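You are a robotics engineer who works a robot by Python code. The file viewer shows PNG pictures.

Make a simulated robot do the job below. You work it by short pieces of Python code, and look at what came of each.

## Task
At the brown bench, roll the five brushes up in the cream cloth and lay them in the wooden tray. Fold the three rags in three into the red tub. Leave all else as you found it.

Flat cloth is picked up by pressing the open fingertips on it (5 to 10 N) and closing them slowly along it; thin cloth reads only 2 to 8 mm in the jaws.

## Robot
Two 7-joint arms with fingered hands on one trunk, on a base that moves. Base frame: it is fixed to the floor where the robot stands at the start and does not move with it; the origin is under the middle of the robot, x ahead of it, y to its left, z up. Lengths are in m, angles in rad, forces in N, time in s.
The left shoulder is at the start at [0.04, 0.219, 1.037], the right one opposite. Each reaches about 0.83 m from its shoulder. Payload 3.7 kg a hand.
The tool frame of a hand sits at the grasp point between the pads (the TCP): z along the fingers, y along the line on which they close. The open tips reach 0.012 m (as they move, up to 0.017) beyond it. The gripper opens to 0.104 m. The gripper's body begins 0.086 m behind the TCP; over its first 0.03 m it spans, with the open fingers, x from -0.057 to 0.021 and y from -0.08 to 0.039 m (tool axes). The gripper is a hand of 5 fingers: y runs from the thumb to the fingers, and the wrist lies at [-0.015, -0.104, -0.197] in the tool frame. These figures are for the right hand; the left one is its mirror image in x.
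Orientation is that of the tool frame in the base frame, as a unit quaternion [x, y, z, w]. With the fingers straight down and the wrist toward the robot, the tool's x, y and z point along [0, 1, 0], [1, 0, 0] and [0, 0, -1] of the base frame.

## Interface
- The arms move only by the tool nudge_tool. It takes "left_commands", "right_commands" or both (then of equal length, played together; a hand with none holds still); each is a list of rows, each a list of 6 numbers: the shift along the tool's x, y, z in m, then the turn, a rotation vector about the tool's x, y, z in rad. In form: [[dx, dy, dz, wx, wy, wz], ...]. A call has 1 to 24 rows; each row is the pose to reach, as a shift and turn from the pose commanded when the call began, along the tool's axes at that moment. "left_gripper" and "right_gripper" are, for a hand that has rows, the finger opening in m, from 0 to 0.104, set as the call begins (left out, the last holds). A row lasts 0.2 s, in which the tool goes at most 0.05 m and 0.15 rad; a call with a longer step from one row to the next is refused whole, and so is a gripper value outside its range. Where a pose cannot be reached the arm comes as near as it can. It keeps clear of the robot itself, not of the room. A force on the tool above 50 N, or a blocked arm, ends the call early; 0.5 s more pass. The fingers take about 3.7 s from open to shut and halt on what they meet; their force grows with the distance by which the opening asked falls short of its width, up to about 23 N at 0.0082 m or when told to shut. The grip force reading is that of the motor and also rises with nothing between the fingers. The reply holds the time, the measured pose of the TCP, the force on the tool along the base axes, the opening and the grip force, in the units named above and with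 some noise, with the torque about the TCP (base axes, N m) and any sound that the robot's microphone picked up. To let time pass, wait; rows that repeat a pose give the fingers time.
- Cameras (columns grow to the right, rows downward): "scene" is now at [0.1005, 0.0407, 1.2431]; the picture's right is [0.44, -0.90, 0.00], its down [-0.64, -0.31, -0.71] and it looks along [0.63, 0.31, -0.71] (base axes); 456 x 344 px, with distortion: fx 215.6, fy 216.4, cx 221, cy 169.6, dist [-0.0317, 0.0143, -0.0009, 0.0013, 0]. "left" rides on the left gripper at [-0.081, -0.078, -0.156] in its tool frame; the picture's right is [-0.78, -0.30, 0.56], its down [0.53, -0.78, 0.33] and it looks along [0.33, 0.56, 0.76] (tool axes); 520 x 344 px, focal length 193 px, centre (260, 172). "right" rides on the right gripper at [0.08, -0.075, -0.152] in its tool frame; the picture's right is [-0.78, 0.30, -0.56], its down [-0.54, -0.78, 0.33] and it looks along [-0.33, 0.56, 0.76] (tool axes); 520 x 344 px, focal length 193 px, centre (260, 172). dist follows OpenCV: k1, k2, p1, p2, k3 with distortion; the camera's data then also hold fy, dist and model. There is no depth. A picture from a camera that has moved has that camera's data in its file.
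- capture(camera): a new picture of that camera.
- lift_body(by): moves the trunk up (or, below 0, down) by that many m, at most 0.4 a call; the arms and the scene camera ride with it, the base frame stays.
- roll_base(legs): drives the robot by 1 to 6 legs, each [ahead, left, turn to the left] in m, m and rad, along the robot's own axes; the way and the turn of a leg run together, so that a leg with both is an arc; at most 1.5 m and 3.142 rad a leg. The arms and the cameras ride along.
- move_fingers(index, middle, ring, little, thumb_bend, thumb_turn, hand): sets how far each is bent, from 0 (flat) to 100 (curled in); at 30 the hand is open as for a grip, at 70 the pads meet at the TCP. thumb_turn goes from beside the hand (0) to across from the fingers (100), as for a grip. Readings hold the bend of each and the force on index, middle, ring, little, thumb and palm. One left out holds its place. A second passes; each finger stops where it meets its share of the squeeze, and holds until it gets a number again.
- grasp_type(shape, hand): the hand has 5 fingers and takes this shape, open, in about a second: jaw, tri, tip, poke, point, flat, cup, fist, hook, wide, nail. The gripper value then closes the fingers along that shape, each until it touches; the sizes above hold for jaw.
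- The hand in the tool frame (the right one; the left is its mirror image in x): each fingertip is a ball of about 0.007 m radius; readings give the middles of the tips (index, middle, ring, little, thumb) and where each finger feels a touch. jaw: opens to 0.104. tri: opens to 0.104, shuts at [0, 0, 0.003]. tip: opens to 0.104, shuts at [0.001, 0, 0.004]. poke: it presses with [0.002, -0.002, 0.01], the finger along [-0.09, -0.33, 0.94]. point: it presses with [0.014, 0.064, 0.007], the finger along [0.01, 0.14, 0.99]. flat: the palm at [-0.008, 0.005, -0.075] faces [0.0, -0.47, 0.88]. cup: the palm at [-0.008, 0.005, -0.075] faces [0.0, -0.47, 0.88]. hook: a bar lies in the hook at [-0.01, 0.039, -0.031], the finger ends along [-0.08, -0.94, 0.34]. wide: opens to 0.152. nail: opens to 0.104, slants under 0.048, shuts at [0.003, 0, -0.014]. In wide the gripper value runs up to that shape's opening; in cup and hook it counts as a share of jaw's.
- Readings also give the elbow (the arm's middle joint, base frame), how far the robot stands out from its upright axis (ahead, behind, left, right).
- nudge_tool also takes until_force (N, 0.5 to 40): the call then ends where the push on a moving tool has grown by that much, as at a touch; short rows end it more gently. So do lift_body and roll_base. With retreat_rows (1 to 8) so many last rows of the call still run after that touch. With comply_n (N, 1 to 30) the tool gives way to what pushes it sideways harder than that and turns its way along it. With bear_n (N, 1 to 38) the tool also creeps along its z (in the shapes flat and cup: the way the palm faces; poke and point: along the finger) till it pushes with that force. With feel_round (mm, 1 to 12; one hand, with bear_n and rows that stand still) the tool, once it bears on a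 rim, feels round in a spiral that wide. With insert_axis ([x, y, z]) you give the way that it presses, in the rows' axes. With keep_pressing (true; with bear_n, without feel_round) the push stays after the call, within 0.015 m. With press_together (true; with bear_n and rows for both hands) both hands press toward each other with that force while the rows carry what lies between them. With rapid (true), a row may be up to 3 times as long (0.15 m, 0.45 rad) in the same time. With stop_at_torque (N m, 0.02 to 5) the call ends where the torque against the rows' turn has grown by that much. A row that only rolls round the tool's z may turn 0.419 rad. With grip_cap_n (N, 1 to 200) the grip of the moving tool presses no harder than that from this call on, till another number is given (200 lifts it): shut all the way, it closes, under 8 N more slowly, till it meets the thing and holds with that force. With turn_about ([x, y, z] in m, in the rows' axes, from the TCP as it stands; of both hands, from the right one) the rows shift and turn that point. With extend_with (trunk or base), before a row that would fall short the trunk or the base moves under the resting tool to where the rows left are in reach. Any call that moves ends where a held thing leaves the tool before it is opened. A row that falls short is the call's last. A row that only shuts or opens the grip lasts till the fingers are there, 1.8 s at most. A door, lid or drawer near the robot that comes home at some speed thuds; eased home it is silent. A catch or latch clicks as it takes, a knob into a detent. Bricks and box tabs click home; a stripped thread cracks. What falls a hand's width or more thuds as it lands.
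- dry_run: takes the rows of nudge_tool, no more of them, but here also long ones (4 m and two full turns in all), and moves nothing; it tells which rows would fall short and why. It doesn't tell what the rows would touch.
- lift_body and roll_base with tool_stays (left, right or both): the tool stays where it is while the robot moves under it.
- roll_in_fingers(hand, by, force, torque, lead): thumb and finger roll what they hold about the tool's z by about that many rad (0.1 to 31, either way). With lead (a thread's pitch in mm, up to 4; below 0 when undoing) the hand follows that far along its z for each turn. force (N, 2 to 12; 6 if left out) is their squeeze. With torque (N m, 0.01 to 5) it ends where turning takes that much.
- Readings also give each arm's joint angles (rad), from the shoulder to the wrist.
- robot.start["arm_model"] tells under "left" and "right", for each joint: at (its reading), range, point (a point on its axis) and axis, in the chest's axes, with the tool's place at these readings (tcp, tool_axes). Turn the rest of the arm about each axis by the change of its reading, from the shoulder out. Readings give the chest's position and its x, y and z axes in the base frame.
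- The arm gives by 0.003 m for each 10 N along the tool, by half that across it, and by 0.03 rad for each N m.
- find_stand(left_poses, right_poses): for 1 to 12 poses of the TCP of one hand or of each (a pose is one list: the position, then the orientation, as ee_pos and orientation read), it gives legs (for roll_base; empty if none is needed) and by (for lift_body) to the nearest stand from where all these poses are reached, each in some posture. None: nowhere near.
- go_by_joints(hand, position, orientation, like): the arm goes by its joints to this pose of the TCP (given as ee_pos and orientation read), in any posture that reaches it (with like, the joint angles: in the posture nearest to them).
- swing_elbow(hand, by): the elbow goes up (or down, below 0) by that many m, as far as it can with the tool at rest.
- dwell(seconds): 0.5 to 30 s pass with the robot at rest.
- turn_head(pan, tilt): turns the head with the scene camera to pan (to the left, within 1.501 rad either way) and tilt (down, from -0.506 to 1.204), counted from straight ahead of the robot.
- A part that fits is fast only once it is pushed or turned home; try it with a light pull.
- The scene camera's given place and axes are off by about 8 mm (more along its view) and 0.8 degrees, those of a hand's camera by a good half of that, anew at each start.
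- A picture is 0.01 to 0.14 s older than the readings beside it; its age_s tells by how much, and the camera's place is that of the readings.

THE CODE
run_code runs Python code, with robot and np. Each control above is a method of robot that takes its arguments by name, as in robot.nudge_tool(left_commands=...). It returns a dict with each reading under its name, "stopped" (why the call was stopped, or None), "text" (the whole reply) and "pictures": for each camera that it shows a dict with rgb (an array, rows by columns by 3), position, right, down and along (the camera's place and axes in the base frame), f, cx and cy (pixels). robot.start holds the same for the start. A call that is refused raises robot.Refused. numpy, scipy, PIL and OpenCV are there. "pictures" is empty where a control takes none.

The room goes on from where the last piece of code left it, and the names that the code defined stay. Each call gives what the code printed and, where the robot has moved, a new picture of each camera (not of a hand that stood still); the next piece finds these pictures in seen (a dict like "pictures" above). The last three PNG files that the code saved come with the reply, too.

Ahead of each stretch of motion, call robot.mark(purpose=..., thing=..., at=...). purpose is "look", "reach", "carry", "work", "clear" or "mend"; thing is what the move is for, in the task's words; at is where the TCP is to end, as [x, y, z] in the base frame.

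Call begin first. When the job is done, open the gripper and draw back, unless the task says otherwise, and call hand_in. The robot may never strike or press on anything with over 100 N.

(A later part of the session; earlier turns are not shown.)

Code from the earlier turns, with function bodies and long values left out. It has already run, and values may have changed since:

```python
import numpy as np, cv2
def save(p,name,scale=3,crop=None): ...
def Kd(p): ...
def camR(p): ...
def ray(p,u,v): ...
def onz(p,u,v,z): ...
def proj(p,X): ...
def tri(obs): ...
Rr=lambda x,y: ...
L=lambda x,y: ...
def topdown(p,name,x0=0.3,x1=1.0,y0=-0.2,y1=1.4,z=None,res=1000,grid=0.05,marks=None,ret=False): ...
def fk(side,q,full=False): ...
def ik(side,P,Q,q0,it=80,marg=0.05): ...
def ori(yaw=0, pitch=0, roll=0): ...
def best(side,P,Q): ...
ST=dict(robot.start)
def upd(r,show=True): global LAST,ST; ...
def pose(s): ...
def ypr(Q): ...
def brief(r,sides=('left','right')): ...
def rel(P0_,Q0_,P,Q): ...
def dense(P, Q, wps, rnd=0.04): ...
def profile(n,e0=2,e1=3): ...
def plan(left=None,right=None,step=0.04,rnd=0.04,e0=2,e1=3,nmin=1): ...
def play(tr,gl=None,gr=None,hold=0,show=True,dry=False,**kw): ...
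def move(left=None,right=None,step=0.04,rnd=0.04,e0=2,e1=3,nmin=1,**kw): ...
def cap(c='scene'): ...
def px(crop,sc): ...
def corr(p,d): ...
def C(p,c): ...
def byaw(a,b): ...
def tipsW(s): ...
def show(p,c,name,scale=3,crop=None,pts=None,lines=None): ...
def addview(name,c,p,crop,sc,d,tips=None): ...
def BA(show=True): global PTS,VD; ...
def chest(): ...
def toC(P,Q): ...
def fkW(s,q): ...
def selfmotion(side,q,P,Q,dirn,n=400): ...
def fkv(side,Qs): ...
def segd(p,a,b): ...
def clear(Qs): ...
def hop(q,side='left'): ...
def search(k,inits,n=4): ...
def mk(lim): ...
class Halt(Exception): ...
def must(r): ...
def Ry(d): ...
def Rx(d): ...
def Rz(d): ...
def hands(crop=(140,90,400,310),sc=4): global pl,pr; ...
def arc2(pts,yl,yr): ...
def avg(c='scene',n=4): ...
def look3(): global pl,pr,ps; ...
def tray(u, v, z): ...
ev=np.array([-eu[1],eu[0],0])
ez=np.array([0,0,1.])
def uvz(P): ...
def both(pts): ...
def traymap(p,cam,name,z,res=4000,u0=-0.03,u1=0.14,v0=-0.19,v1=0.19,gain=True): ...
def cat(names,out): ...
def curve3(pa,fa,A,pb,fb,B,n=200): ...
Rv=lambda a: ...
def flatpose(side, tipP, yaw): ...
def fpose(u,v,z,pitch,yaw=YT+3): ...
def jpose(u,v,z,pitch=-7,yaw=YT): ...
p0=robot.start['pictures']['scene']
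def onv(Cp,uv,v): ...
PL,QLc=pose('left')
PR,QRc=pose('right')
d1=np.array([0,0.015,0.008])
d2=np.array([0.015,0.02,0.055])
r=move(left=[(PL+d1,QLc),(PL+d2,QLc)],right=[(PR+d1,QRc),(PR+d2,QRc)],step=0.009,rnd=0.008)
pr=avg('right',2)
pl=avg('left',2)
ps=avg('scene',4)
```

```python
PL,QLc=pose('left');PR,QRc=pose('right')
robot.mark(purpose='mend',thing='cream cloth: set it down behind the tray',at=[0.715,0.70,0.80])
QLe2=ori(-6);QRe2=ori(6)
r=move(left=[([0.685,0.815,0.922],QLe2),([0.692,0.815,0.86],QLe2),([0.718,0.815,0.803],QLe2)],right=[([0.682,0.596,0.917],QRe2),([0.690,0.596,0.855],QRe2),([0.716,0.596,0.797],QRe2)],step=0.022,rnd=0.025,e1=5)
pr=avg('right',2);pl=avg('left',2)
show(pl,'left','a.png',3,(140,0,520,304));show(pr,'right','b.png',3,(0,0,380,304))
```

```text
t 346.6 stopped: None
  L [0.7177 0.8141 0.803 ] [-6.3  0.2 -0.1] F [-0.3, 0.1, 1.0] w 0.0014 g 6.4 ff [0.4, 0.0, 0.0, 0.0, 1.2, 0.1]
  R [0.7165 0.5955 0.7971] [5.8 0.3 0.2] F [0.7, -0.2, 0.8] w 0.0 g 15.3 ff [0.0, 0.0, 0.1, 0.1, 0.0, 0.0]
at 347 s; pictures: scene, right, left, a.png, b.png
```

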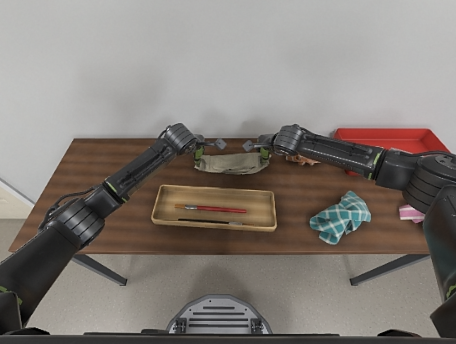

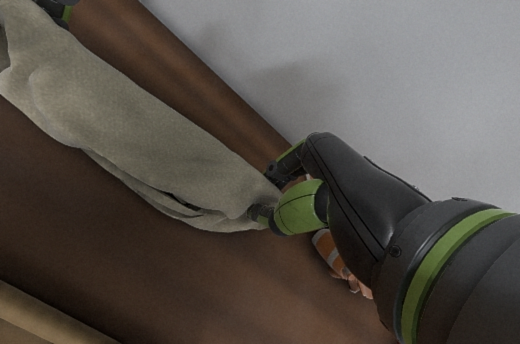

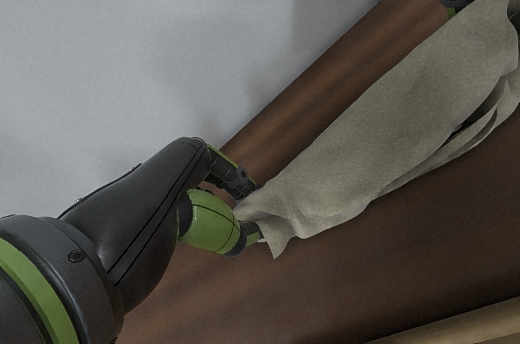

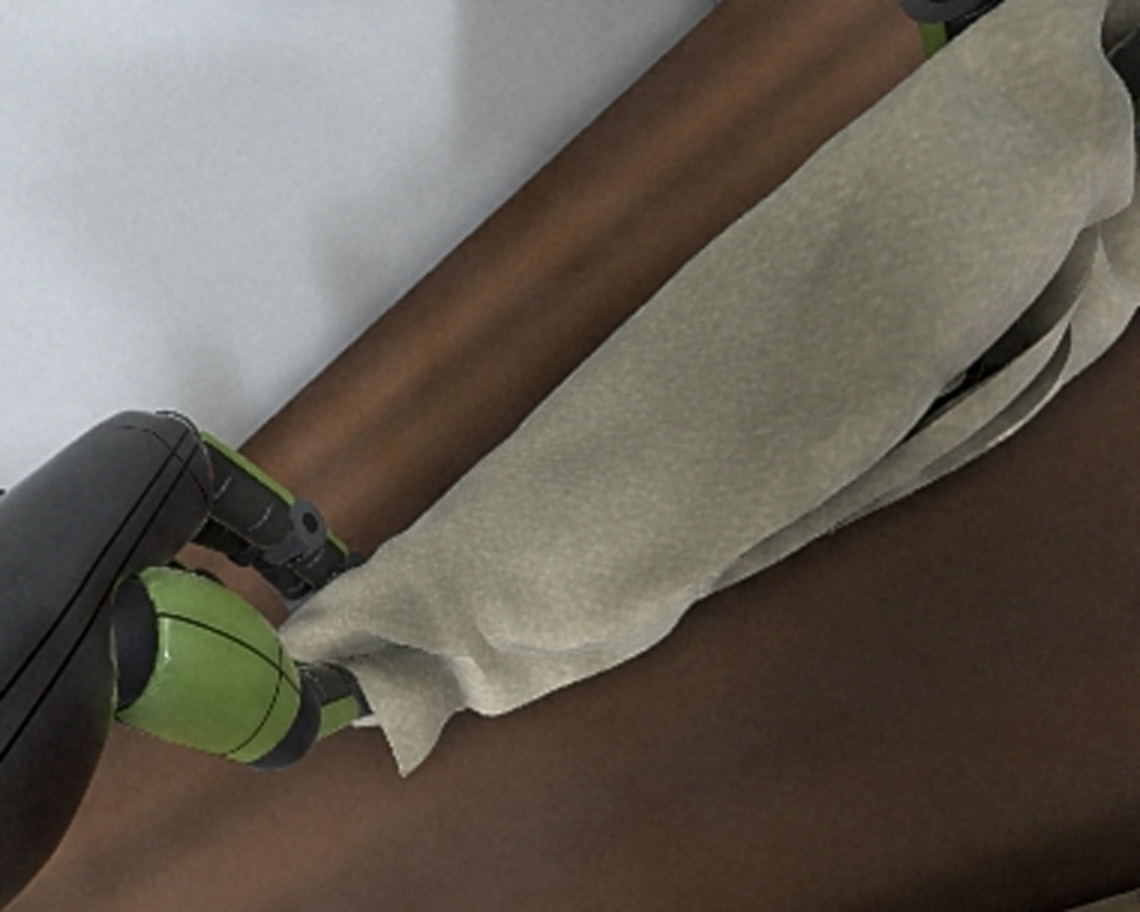

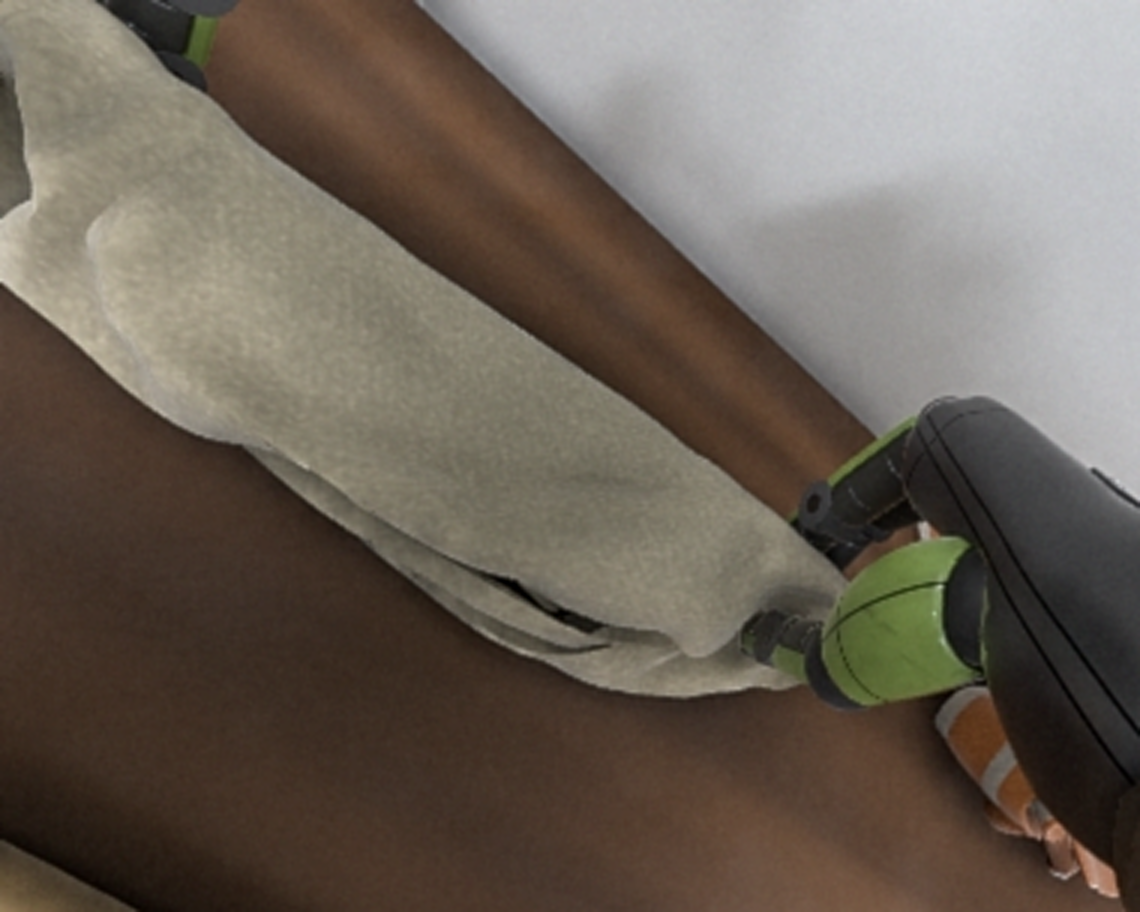

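```python
ps=avg('scene',4);topdown(C(ps,'scene'),'c.png',0.42,0.66,0.54,1.0,z=0.809,res=2800,grid=0.02)
PL,QLc=pose('left');PR,QRc=pose('right')
robot.mark(purpose='clear',thing='cream cloth',at=[0.68,0.70,0.87])
r=play({'left':[(PL,QLc)]*4+[(PL+0.002*ez,QLc)]*2,'right':[(PR,QRc)]*4+[(PR+0.002*ez,QRc)]*2},gl=0.045,gr=0.045,show=False)
robot.mark(purpose='mend',thing='wooden tray: reach into its left end',at=[0.555,0.915,0.845])
r=must(move(left=[(PL+0.06*ez,QLc),([0.60,0.90,0.875],ori(-14)),([0.556,0.915,0.85],ori(-14))],right=[(PR+0.05*ez,QRc),([0.66,0.57,0.89],QRc)],step=0.035,rnd=0.03))
pr=avg('right',3);pl=avg('left',3)
topdown(C(pl,'left'),'a.png',0.42,0.66,0.54,1.0,z=0.812,res=2800,grid=0.02);show(pr,'right','b.png',3,(0,0,380,304))
```

```text
t 351.8 stopped: None
  L [0.556  0.9143 0.8502] [-13.6  -0.1  -0.2] F [0.1, 0.2, 0.2] w 0.0448 g 0.1 ff [0.0, 0.1, 0.0, 0.0, 0.0, 0.0]
  R [0.6599 0.5697 0.8896] [6.  0.1 0.1] F [0.2, 0.0, 0.6] w 0.0448 g 0.1 ff [0.0, 0.1, 0.1, 0.1, 0.0, 0.1]
at 352 s; pictures: scene, right, left, c.png, a.png, b.png
```

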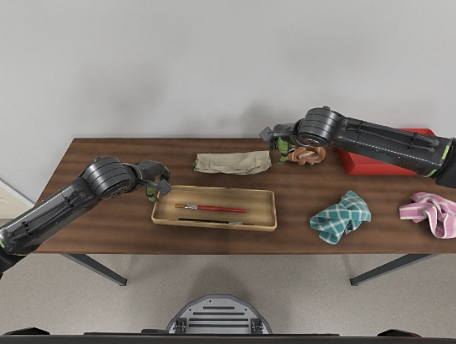

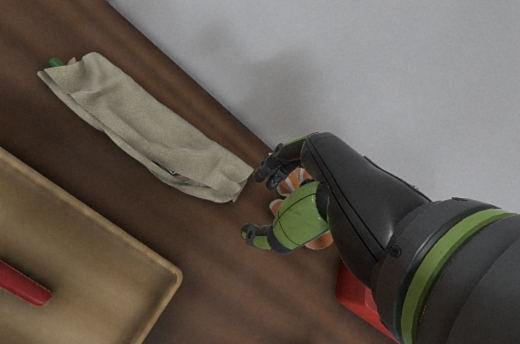

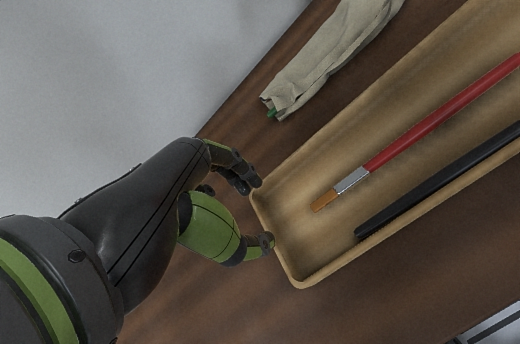

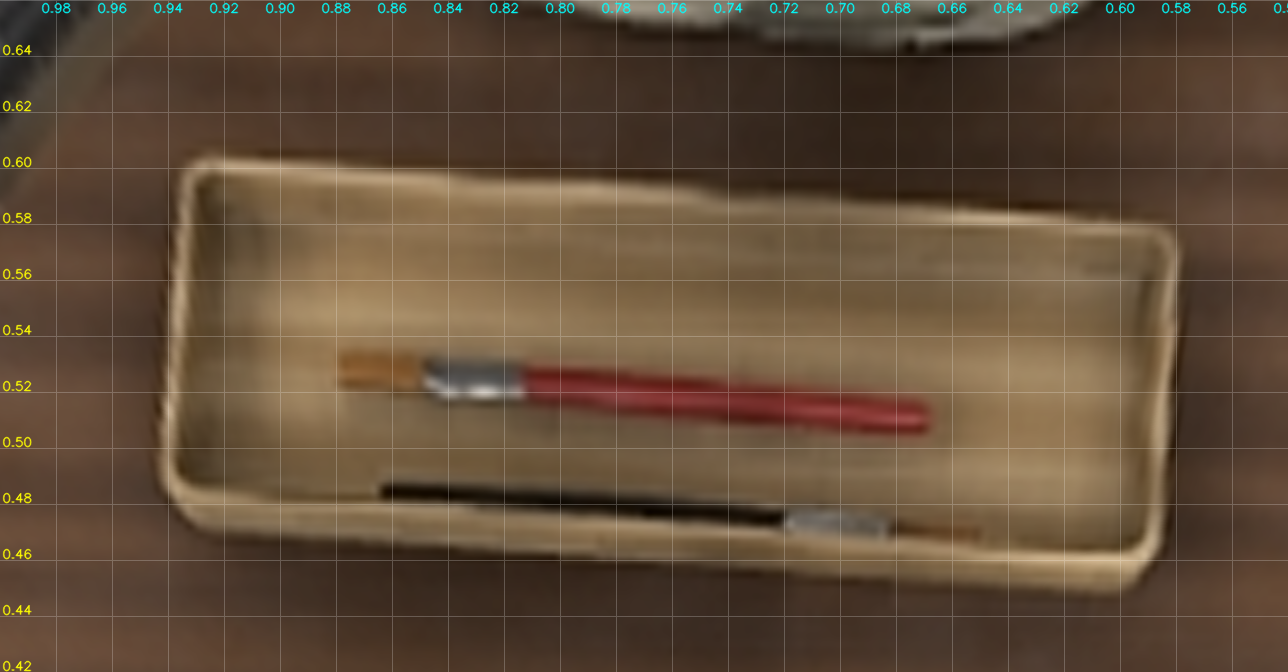

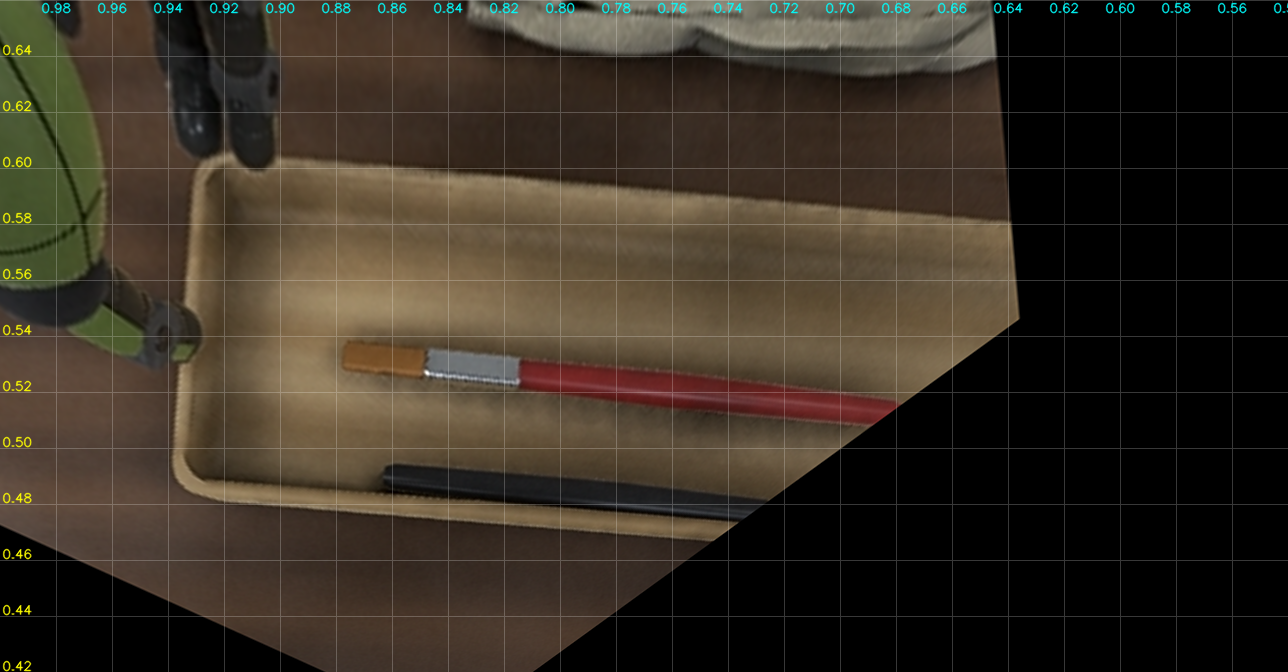

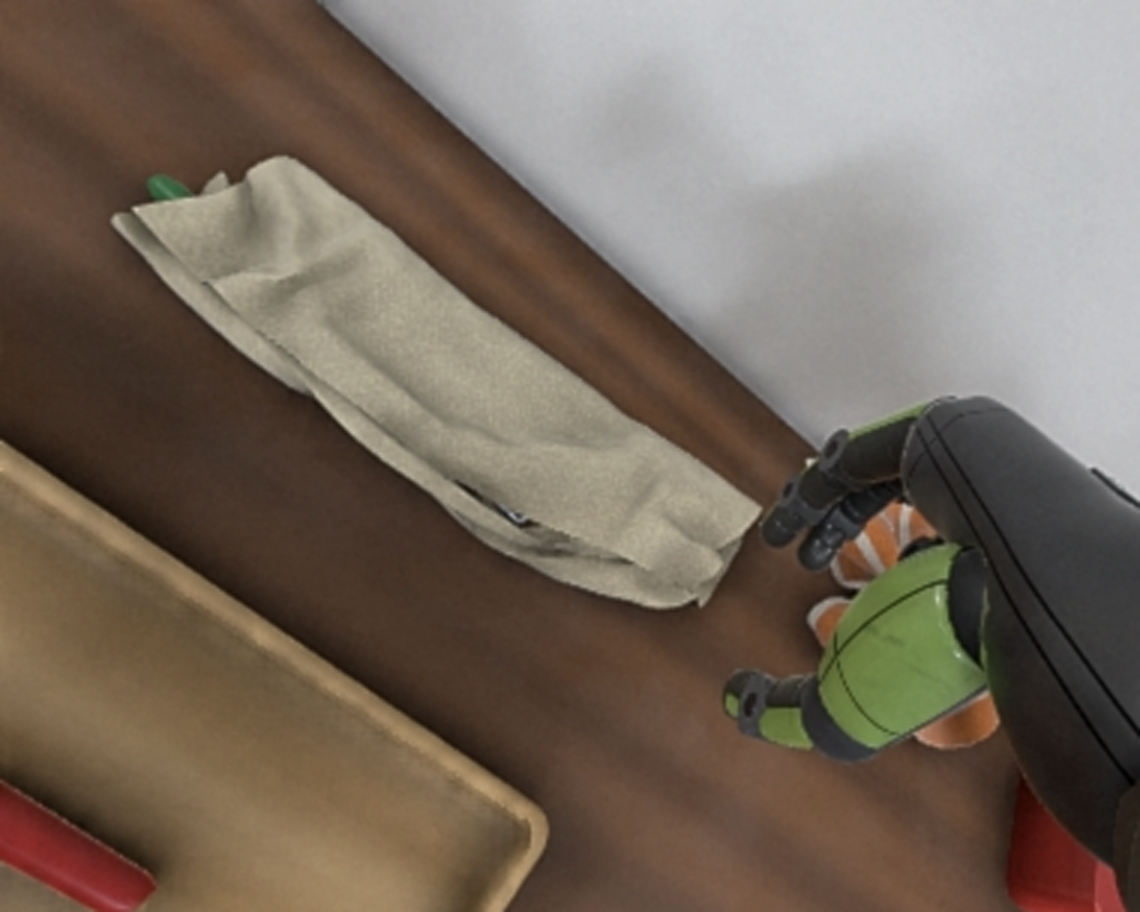

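```python
topdown(C(p0,'scene'),'a.png',0.42,0.68,0.88,1.34,z=0.809,res=2800,grid=0.02)
Qp=ori(-13)
rr=robot.dry_run(left_commands=[rel(*pose('left'),np.array(p),Qp) for p in ([0.543,0.900,0.803],[0.55,1.1,0.803],[0.559,1.255,0.803],[0.559,1.235,0.86])]);print(rr['text'][:500])
```

```text
every row is in reach
left fingertips at the last pose, as now bent (base frame): [[0.588, 1.22, 0.857], [0.592, 1.237, 0.857], [0.559, 1.261, 0.916], [0.561, 1.272, 0.923], [0.53, 1.242, 0.858]]
at 352 s; pictures: scene, a.png
```

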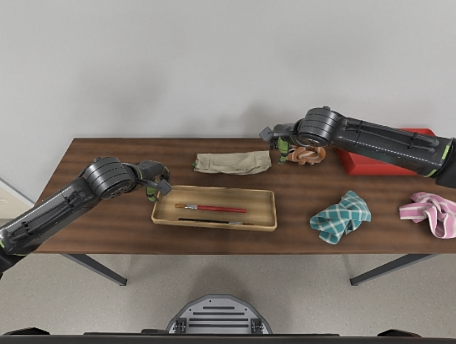

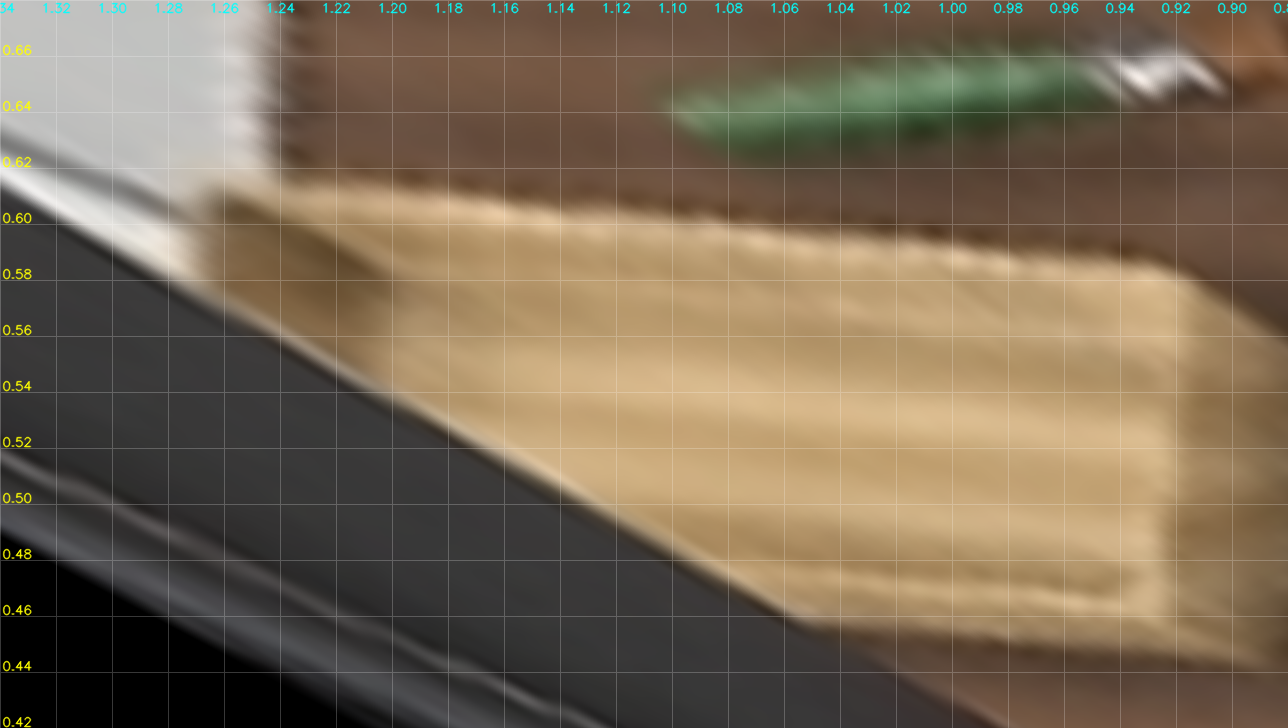

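```python
robot.mark(purpose='mend',thing='wooden tray: pull it back to its place',at=[0.553,1.249,0.807])
r=must(move(left=[([0.543,0.900,0.84],Qp),([0.543,0.900,0.807],Qp)],step=0.012,rnd=0.01,until_force=5))
r=must(move(left=[([0.543,0.916,0.807],Qp),([0.553,1.249,0.807],Qp)],step=0.022,rnd=0.005,e0=5,e1=6))
pl=avg('left',3);ps=avg('scene',4)
topdown(C(pl,'left'),'a.png',0.42,0.68,0.88,1.34,z=0.812,res=2800,grid=0.02);topdown(C(ps,'scene'),'c.png',0.42,0.68,0.88,1.34,z=0.809,res=2800,grid=0.02)
```

```text
t 354.4 stopped: None
  L [0.5433 0.9001 0.8067] [-13.1  -0.2   0.1] F [-0.3, 0.3, 0.2] w 0.0448 g 0.0 ff [0.1, 0.0, 0.0, 0.1, 0.1, 0.0]
t 359.7 stopped: None
  L [0.5537 1.2488 0.8066] [-13.3   0.4  -0.3] F [-0.2, 0.3, -0.1] w 0.046 g 0.0 ff [0.1, 0.0, 0.0, 0.1, 0.0, 0.0]
at 360 s; pictures: scene, left, a.png, c.png
```

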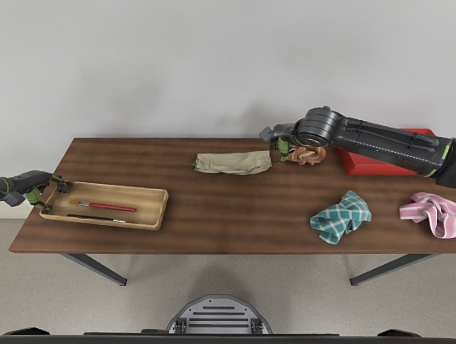

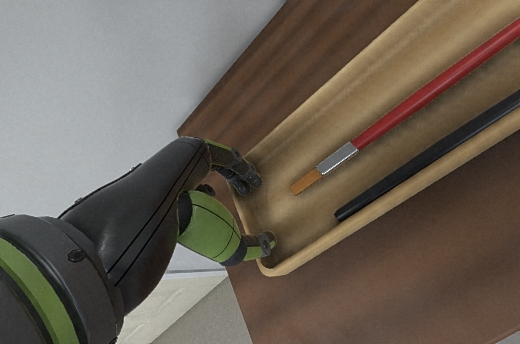

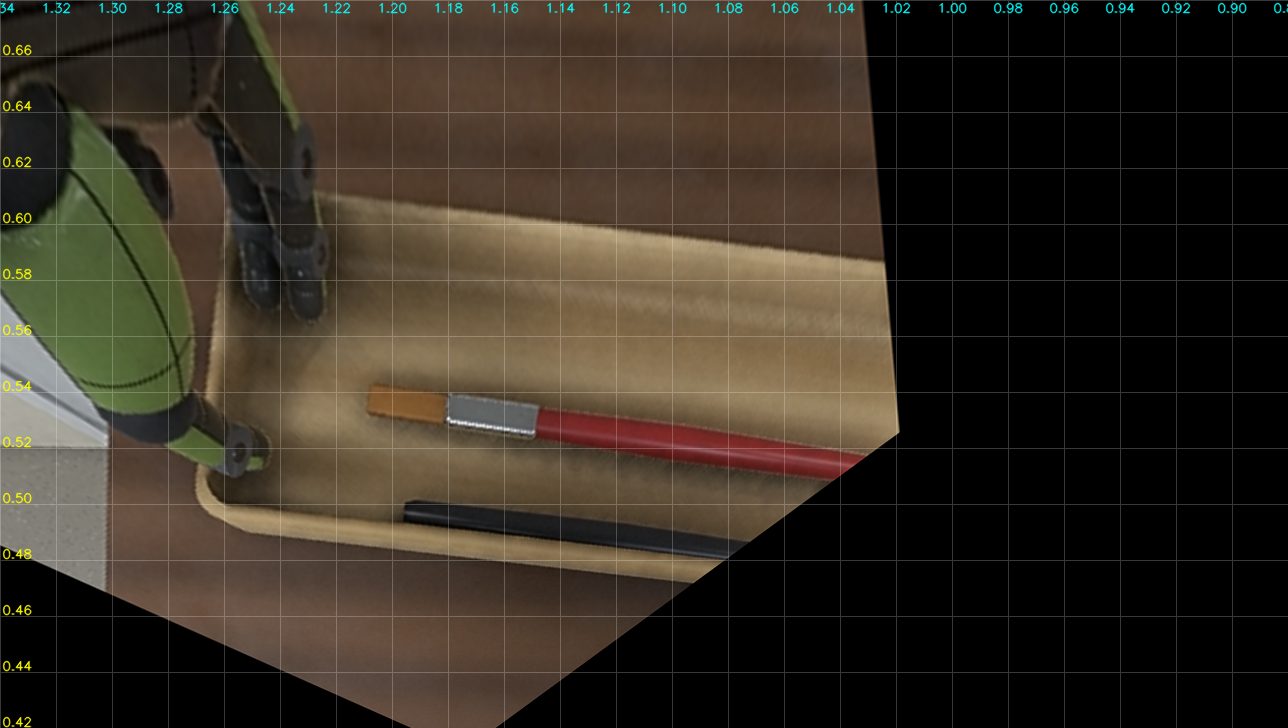

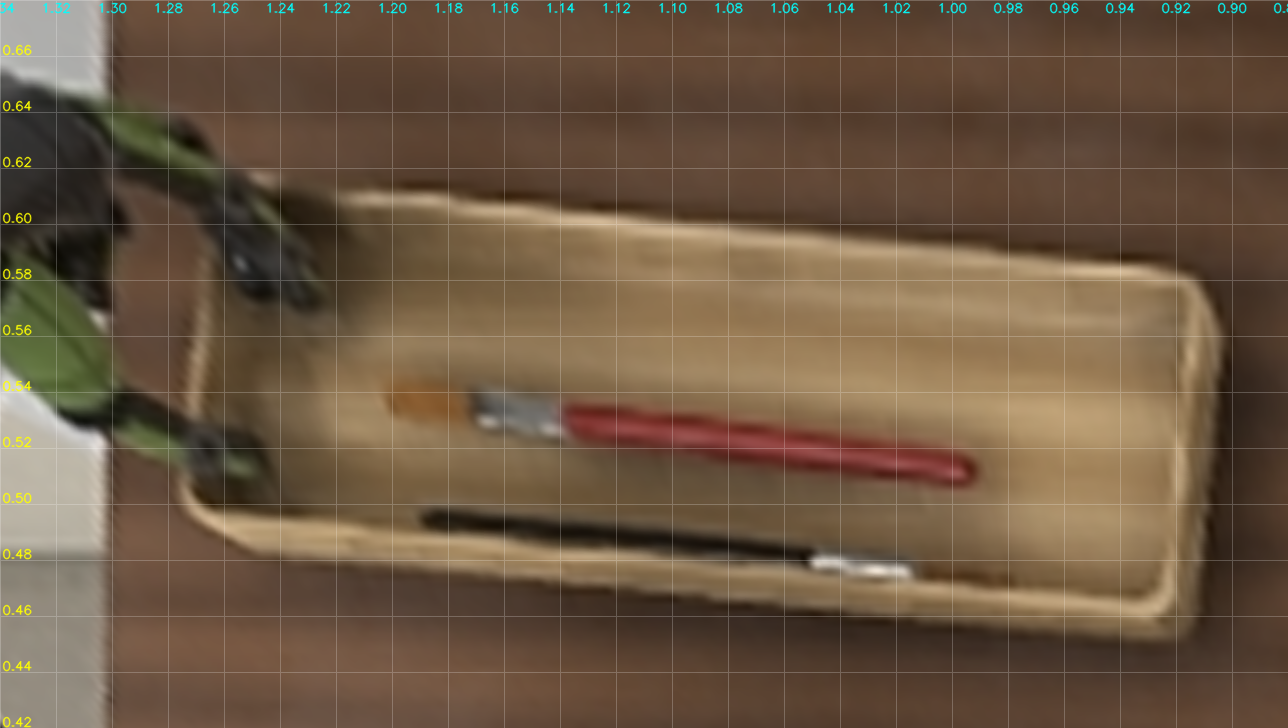

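```python
YT=-5.9
eu=np.array([np.cos(np.radians(YT)),np.sin(np.radians(YT)),0]);ev=np.array([-eu[1],eu[0],0])
def tray(u,v,z): return np.array([0.484,1.098,z])+u*eu+v*ev
robot.mark(purpose='mend',thing='cream cloth: to its two ends, to open it out',at=[0.64,0.71,0.87])
PL,QLc=pose('left')
tr=plan(left=[(PL+[0,-0.012,0.05],QLc),([0.60,1.05,0.89],ori(-40)),([0.645,0.885,0.865],ori(-90))],right=[([0.65,0.56,0.885],ori(45)),([0.645,0.555,0.865],ori(90))],step=0.045,rnd=0.04)
r=must(play(tr,gl=0.03,gr=0.03))
pr=avg('right',4);pl=avg('left',4);ps=avg('scene',4)
show(pl,'left','a.png',4,(110,40,380,310));show(pr,'right','b.png',4,(140,40,410,310));topdown(C(ps,'scene'),'c.png',0.58,0.84,0.50,0.94,z=0.79,res=2800,grid=0.02)
```

```text
t 363.6 stopped: None
  L [0.6466 0.8857 0.8637] [-89.7  -0.3  -0.2] F [0.0, 0.5, 0.3] w 0.0298 g 0.0 ff [0.1, 0.0, 0.0, 0.0, 0.1, 0.0]
  R [0.6458 0.554  0.8656] [89.7  0.1 -0.1] F [0.7, -0.1, 0.5] w 0.0308 g 0.1 ff [0.1, 0.0, 0.1, 0.1, 0.0, 0.0]
at 364 s; pictures: scene, right, left, a.png, b.png, c.png
```

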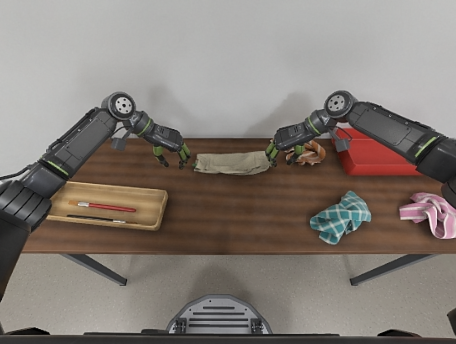

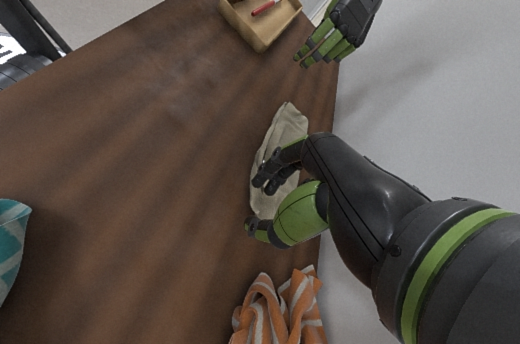

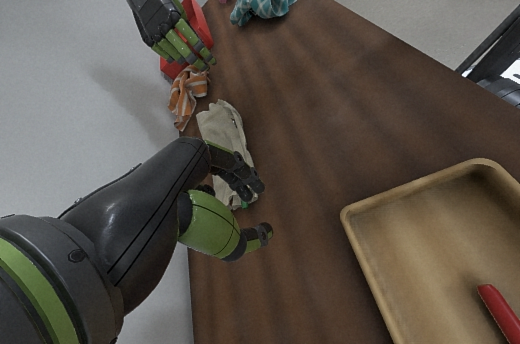

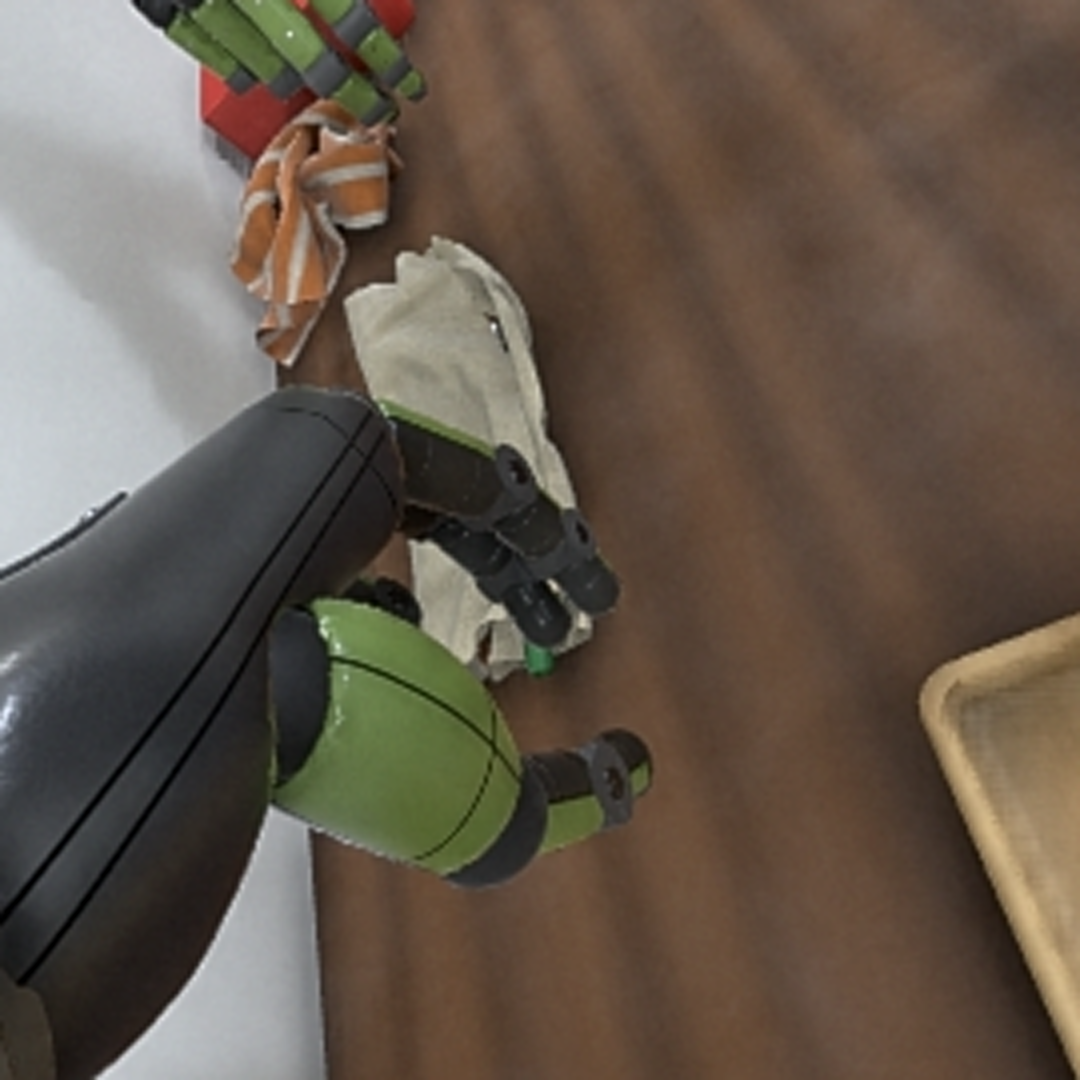

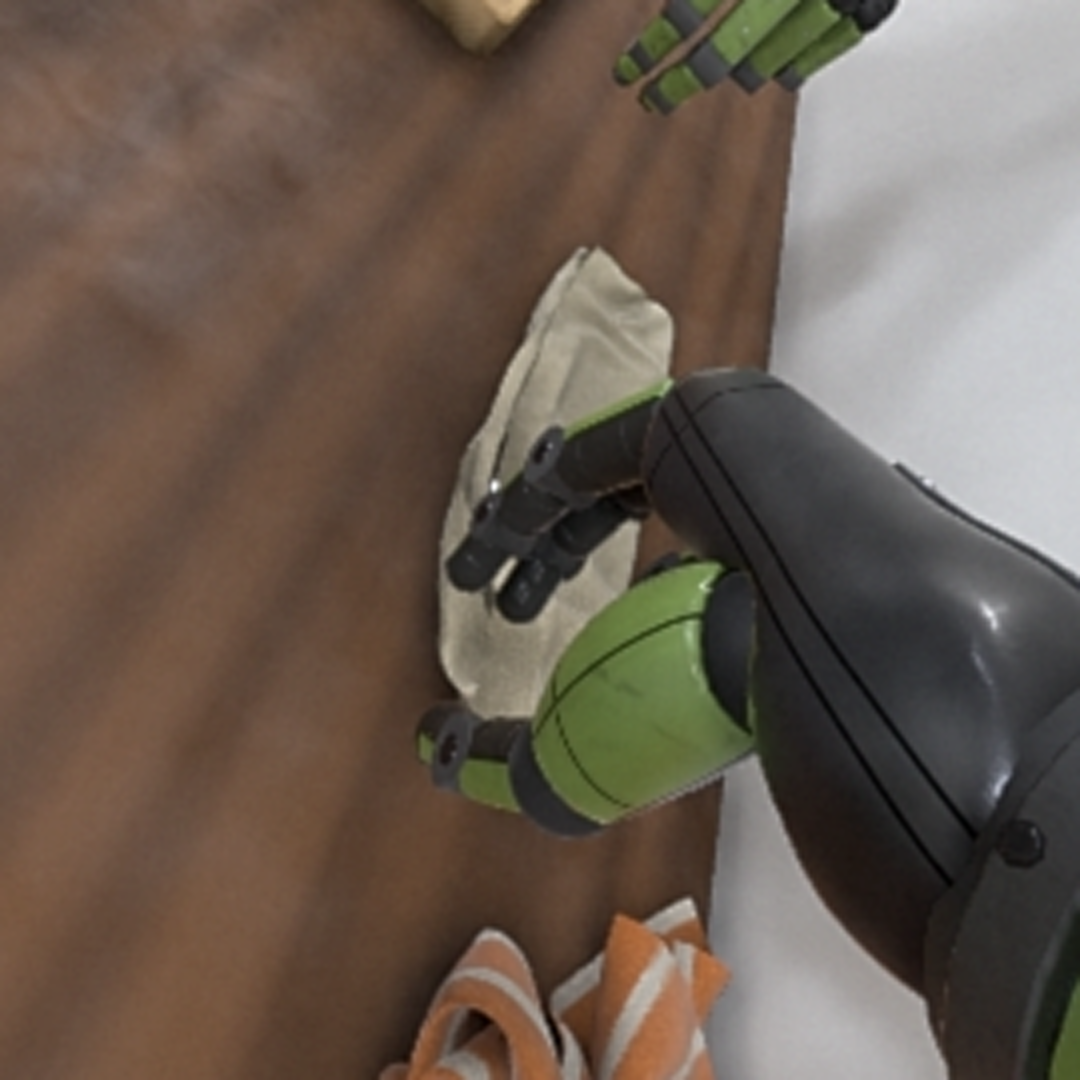

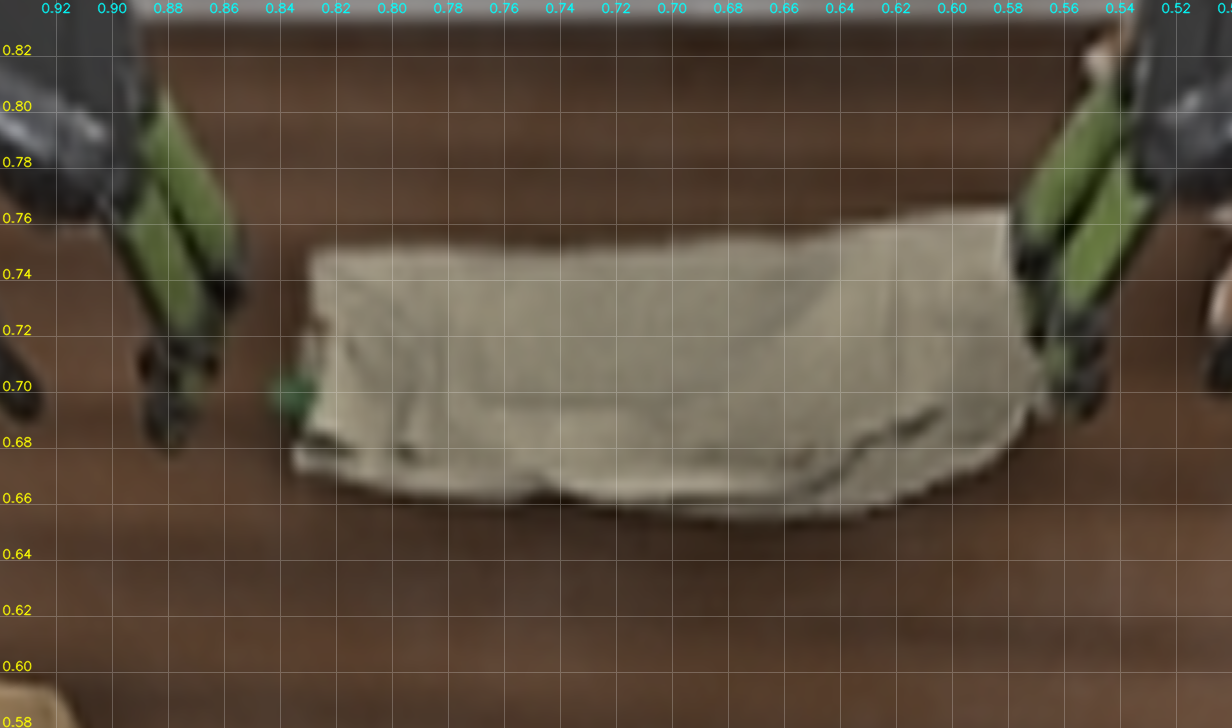

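```python
robot.mark(purpose='mend',thing='cream cloth: pinch its far fold at both ends',at=[0.745,0.70,0.794])
r=must(move(left=[([0.735,0.803,0.845],ori(-90)),([0.741,0.801,0.828],ori(-90))],right=[([0.742,0.596,0.845],ori(90)),([0.748,0.598,0.824],ori(90))],step=0.025,rnd=0.015,gl=0.028,gr=0.028))
pr=avg('right',3);pl=avg('left',3)
topdown(C(pl,'left'),'a.png',0.64,0.82,0.70,0.90,z=0.786,res=5000,grid=0.02);topdown(C(pr,'right'),'b.png',0.64,0.82,0.50,0.70,z=0.782,res=5000,grid=0.02)
```

```text
t 365.9 stopped: None
  L [0.7403 0.8004 0.8347] [-90.2   0.1   0.1] F [0.1, 0.6, 0.0] w 0.0298 g 0.2 ff [0.0, 0.1, 0.0, 0.1, 0.0, 0.0]
  R [0.741  0.5963 0.8416] [90.2 -0.2  0. ] F [0.5, 0.1, 0.8] w 0.029 g 0.0 ff [0.0, 0.0, 0.0, 0.1, 0.1, 0.0]
at 366 s; pictures: scene, right, left, a.png, b.png
```

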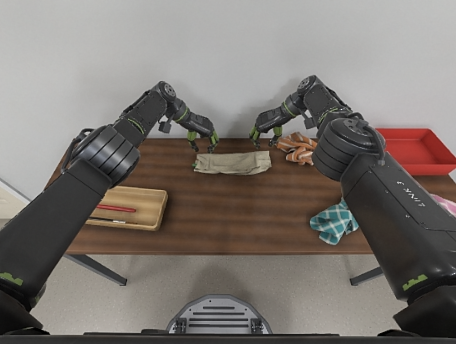

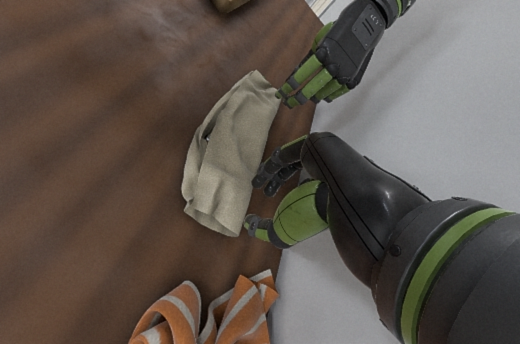

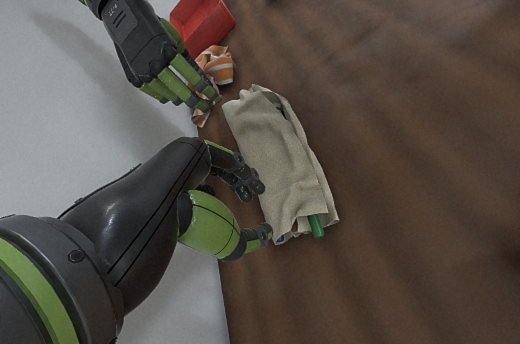

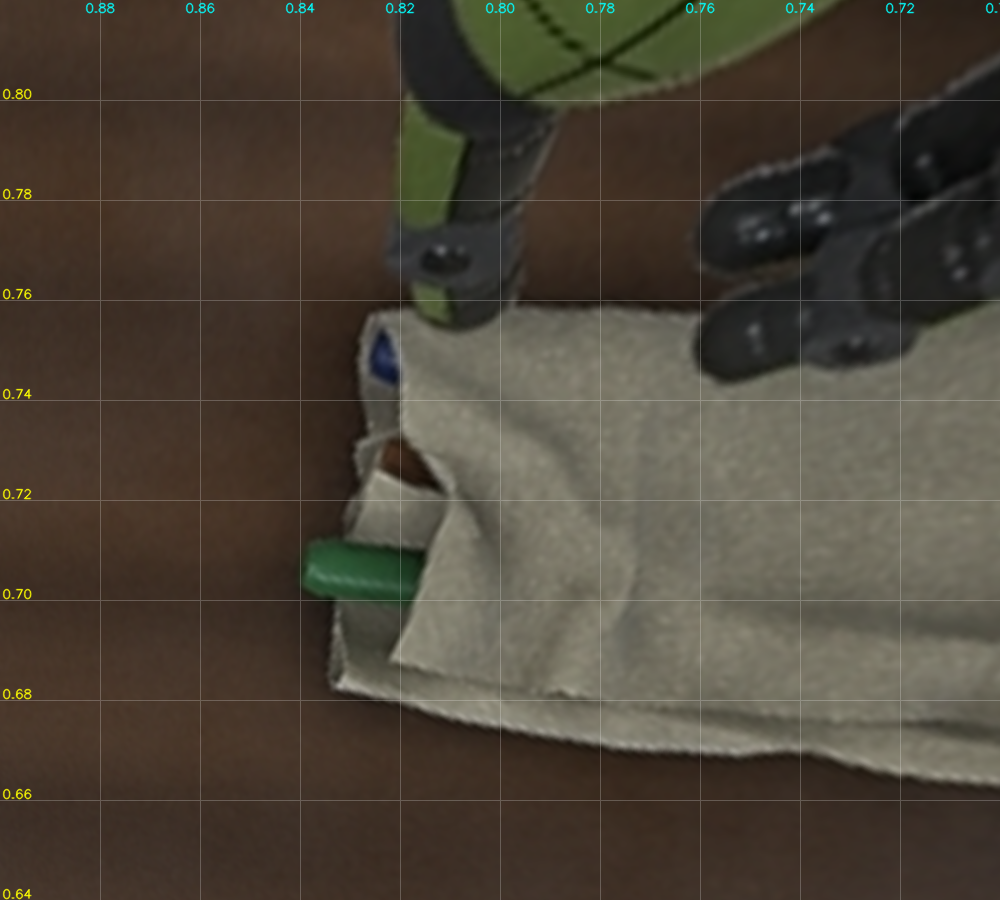

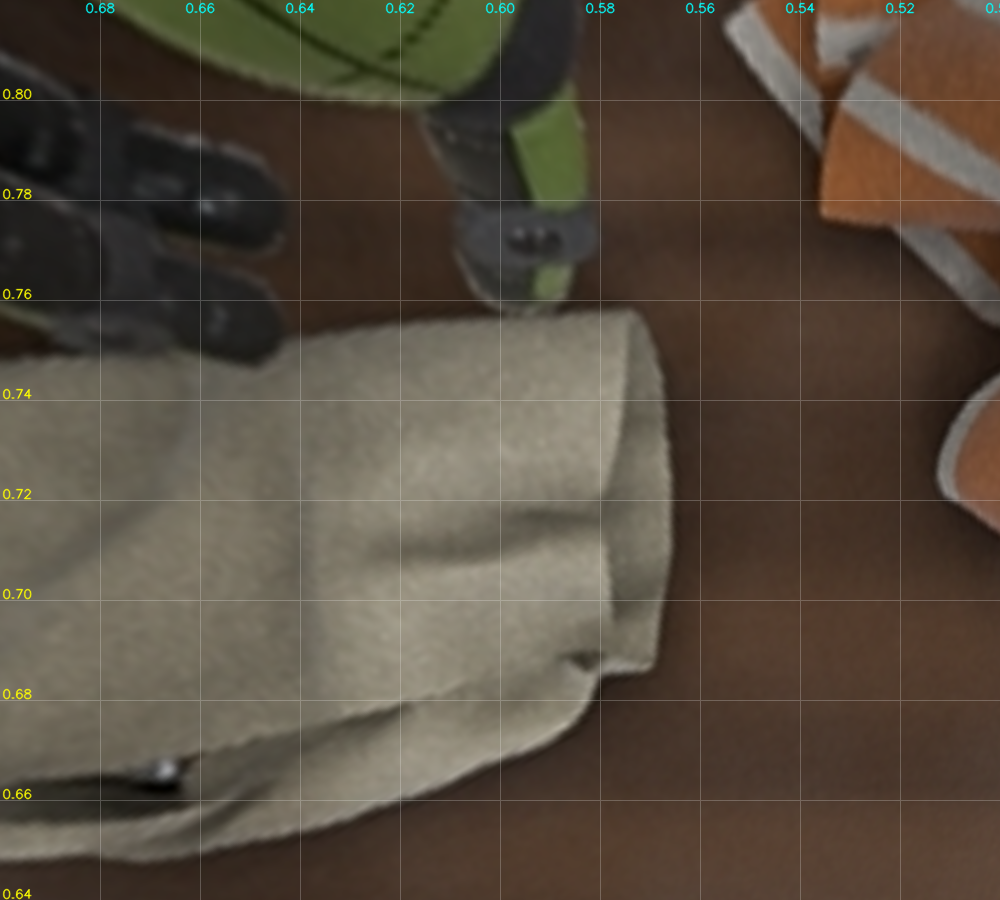

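```python
print(ST['left_joint angles'],ST['left_elbow'],ST['right_joint angles'],ST['right_elbow'],ST['chest position'])
for yw in (70,60,50):
    rr=robot.dry_run(left_commands=[rel(*pose('left'),np.array(p),ori(-yw)) for p in ([0.738,0.79,0.82],[0.738,0.79,0.80],[0.76,0.79,1.0])],right_commands=[rel(*pose('right'),np.array(p),ori(yw)) for p in ([0.735,0.6,0.82],[0.735,0.60,0.785],[0.76,0.6,1.0])])
    print(yw,rr['text'].split('fingertips')[0][:500])
```

```text
[1.272, -0.024, -0.894, 0.195, 1.508, -1.321, -1.538] [0.467, 0.9428, 1.0982] [1.344, 0.059, -1.407, 0.01, 2.068, -1.422, -1.756] [0.4688, 0.528, 1.1109] [0.1245, 0.7478, 1.1787]
70 every row is in reach
left 
60 every row is in reach
left 
50 every row is in reach
left
at 366 s; pictures: scene
```

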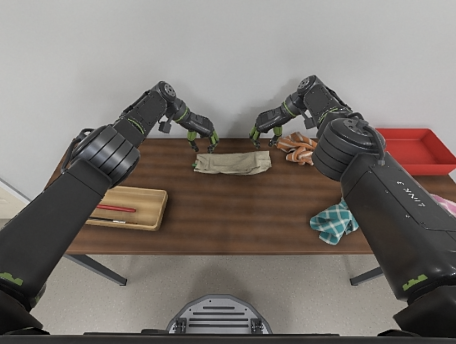

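```python
QLp=ori(-70);QRp=ori(68)
r=must(move(left=[([0.736,0.789,0.825],QLp),([0.736,0.789,0.810],QLp)],right=[([0.735,0.598,0.815],QRp),([0.735,0.598,0.793],QRp)],step=0.02,rnd=0.008,gl=0.038,gr=0.028))
z=[[0]*6]*7
r=upd(robot.nudge_tool(left_commands=z,right_commands=z,bear_n=6))
print(r['left_joint angles'],r['right_joint angles'],r.get('left_touch'),r.get('right_touch'))
hands((170,110,370,320),4)
```

```text
t 368.9 stopped: None
  L [0.734  0.7895 0.8101] [-70.   -0.2   0.3] F [0.0, 0.4, 0.3] w 0.038 g 0.1 ff [0.1, 0.0, 0.0, 0.0, 0.1, 0.0]
  R [0.7324 0.5984 0.7932] [67.9  0.2  0.3] F [0.7, 0.1, 0.6] w 0.029 g 0.0 ff [0.1, 0.1, 0.0, 0.0, 0.0, 0.0]
t 370.8 stopped: None
  L [0.7336 0.7882 0.8058] [-70.    0.4   0.4] F [-0.3, 0.8, 6.5] w 0.0378 g 0.2 ff [3.4, 3.2, 0.0, 0.0, 0.1, 0.1]
  R [0.7329 0.5991 0.7901] [67.9  0.2  0.2] F [0.3, 0.0, 7.1] w 0.028 g 0.0 ff [0.0, 0.0, 0.0, 0.0, 0.0, 0.0]
[1.049, 0.182, -0.956, 0.778, 1.361, -1.068, -0.911] [1.196, 0.422, -1.459, 0.777, 1.955, -0.913, -1.103] [[-0.0055, 0.0268, 0.0122], [0.0039, 0.0246, 0.0119], None, None, None] None
at 371 s; pictures: scene, right, left, a.png, b.png
```

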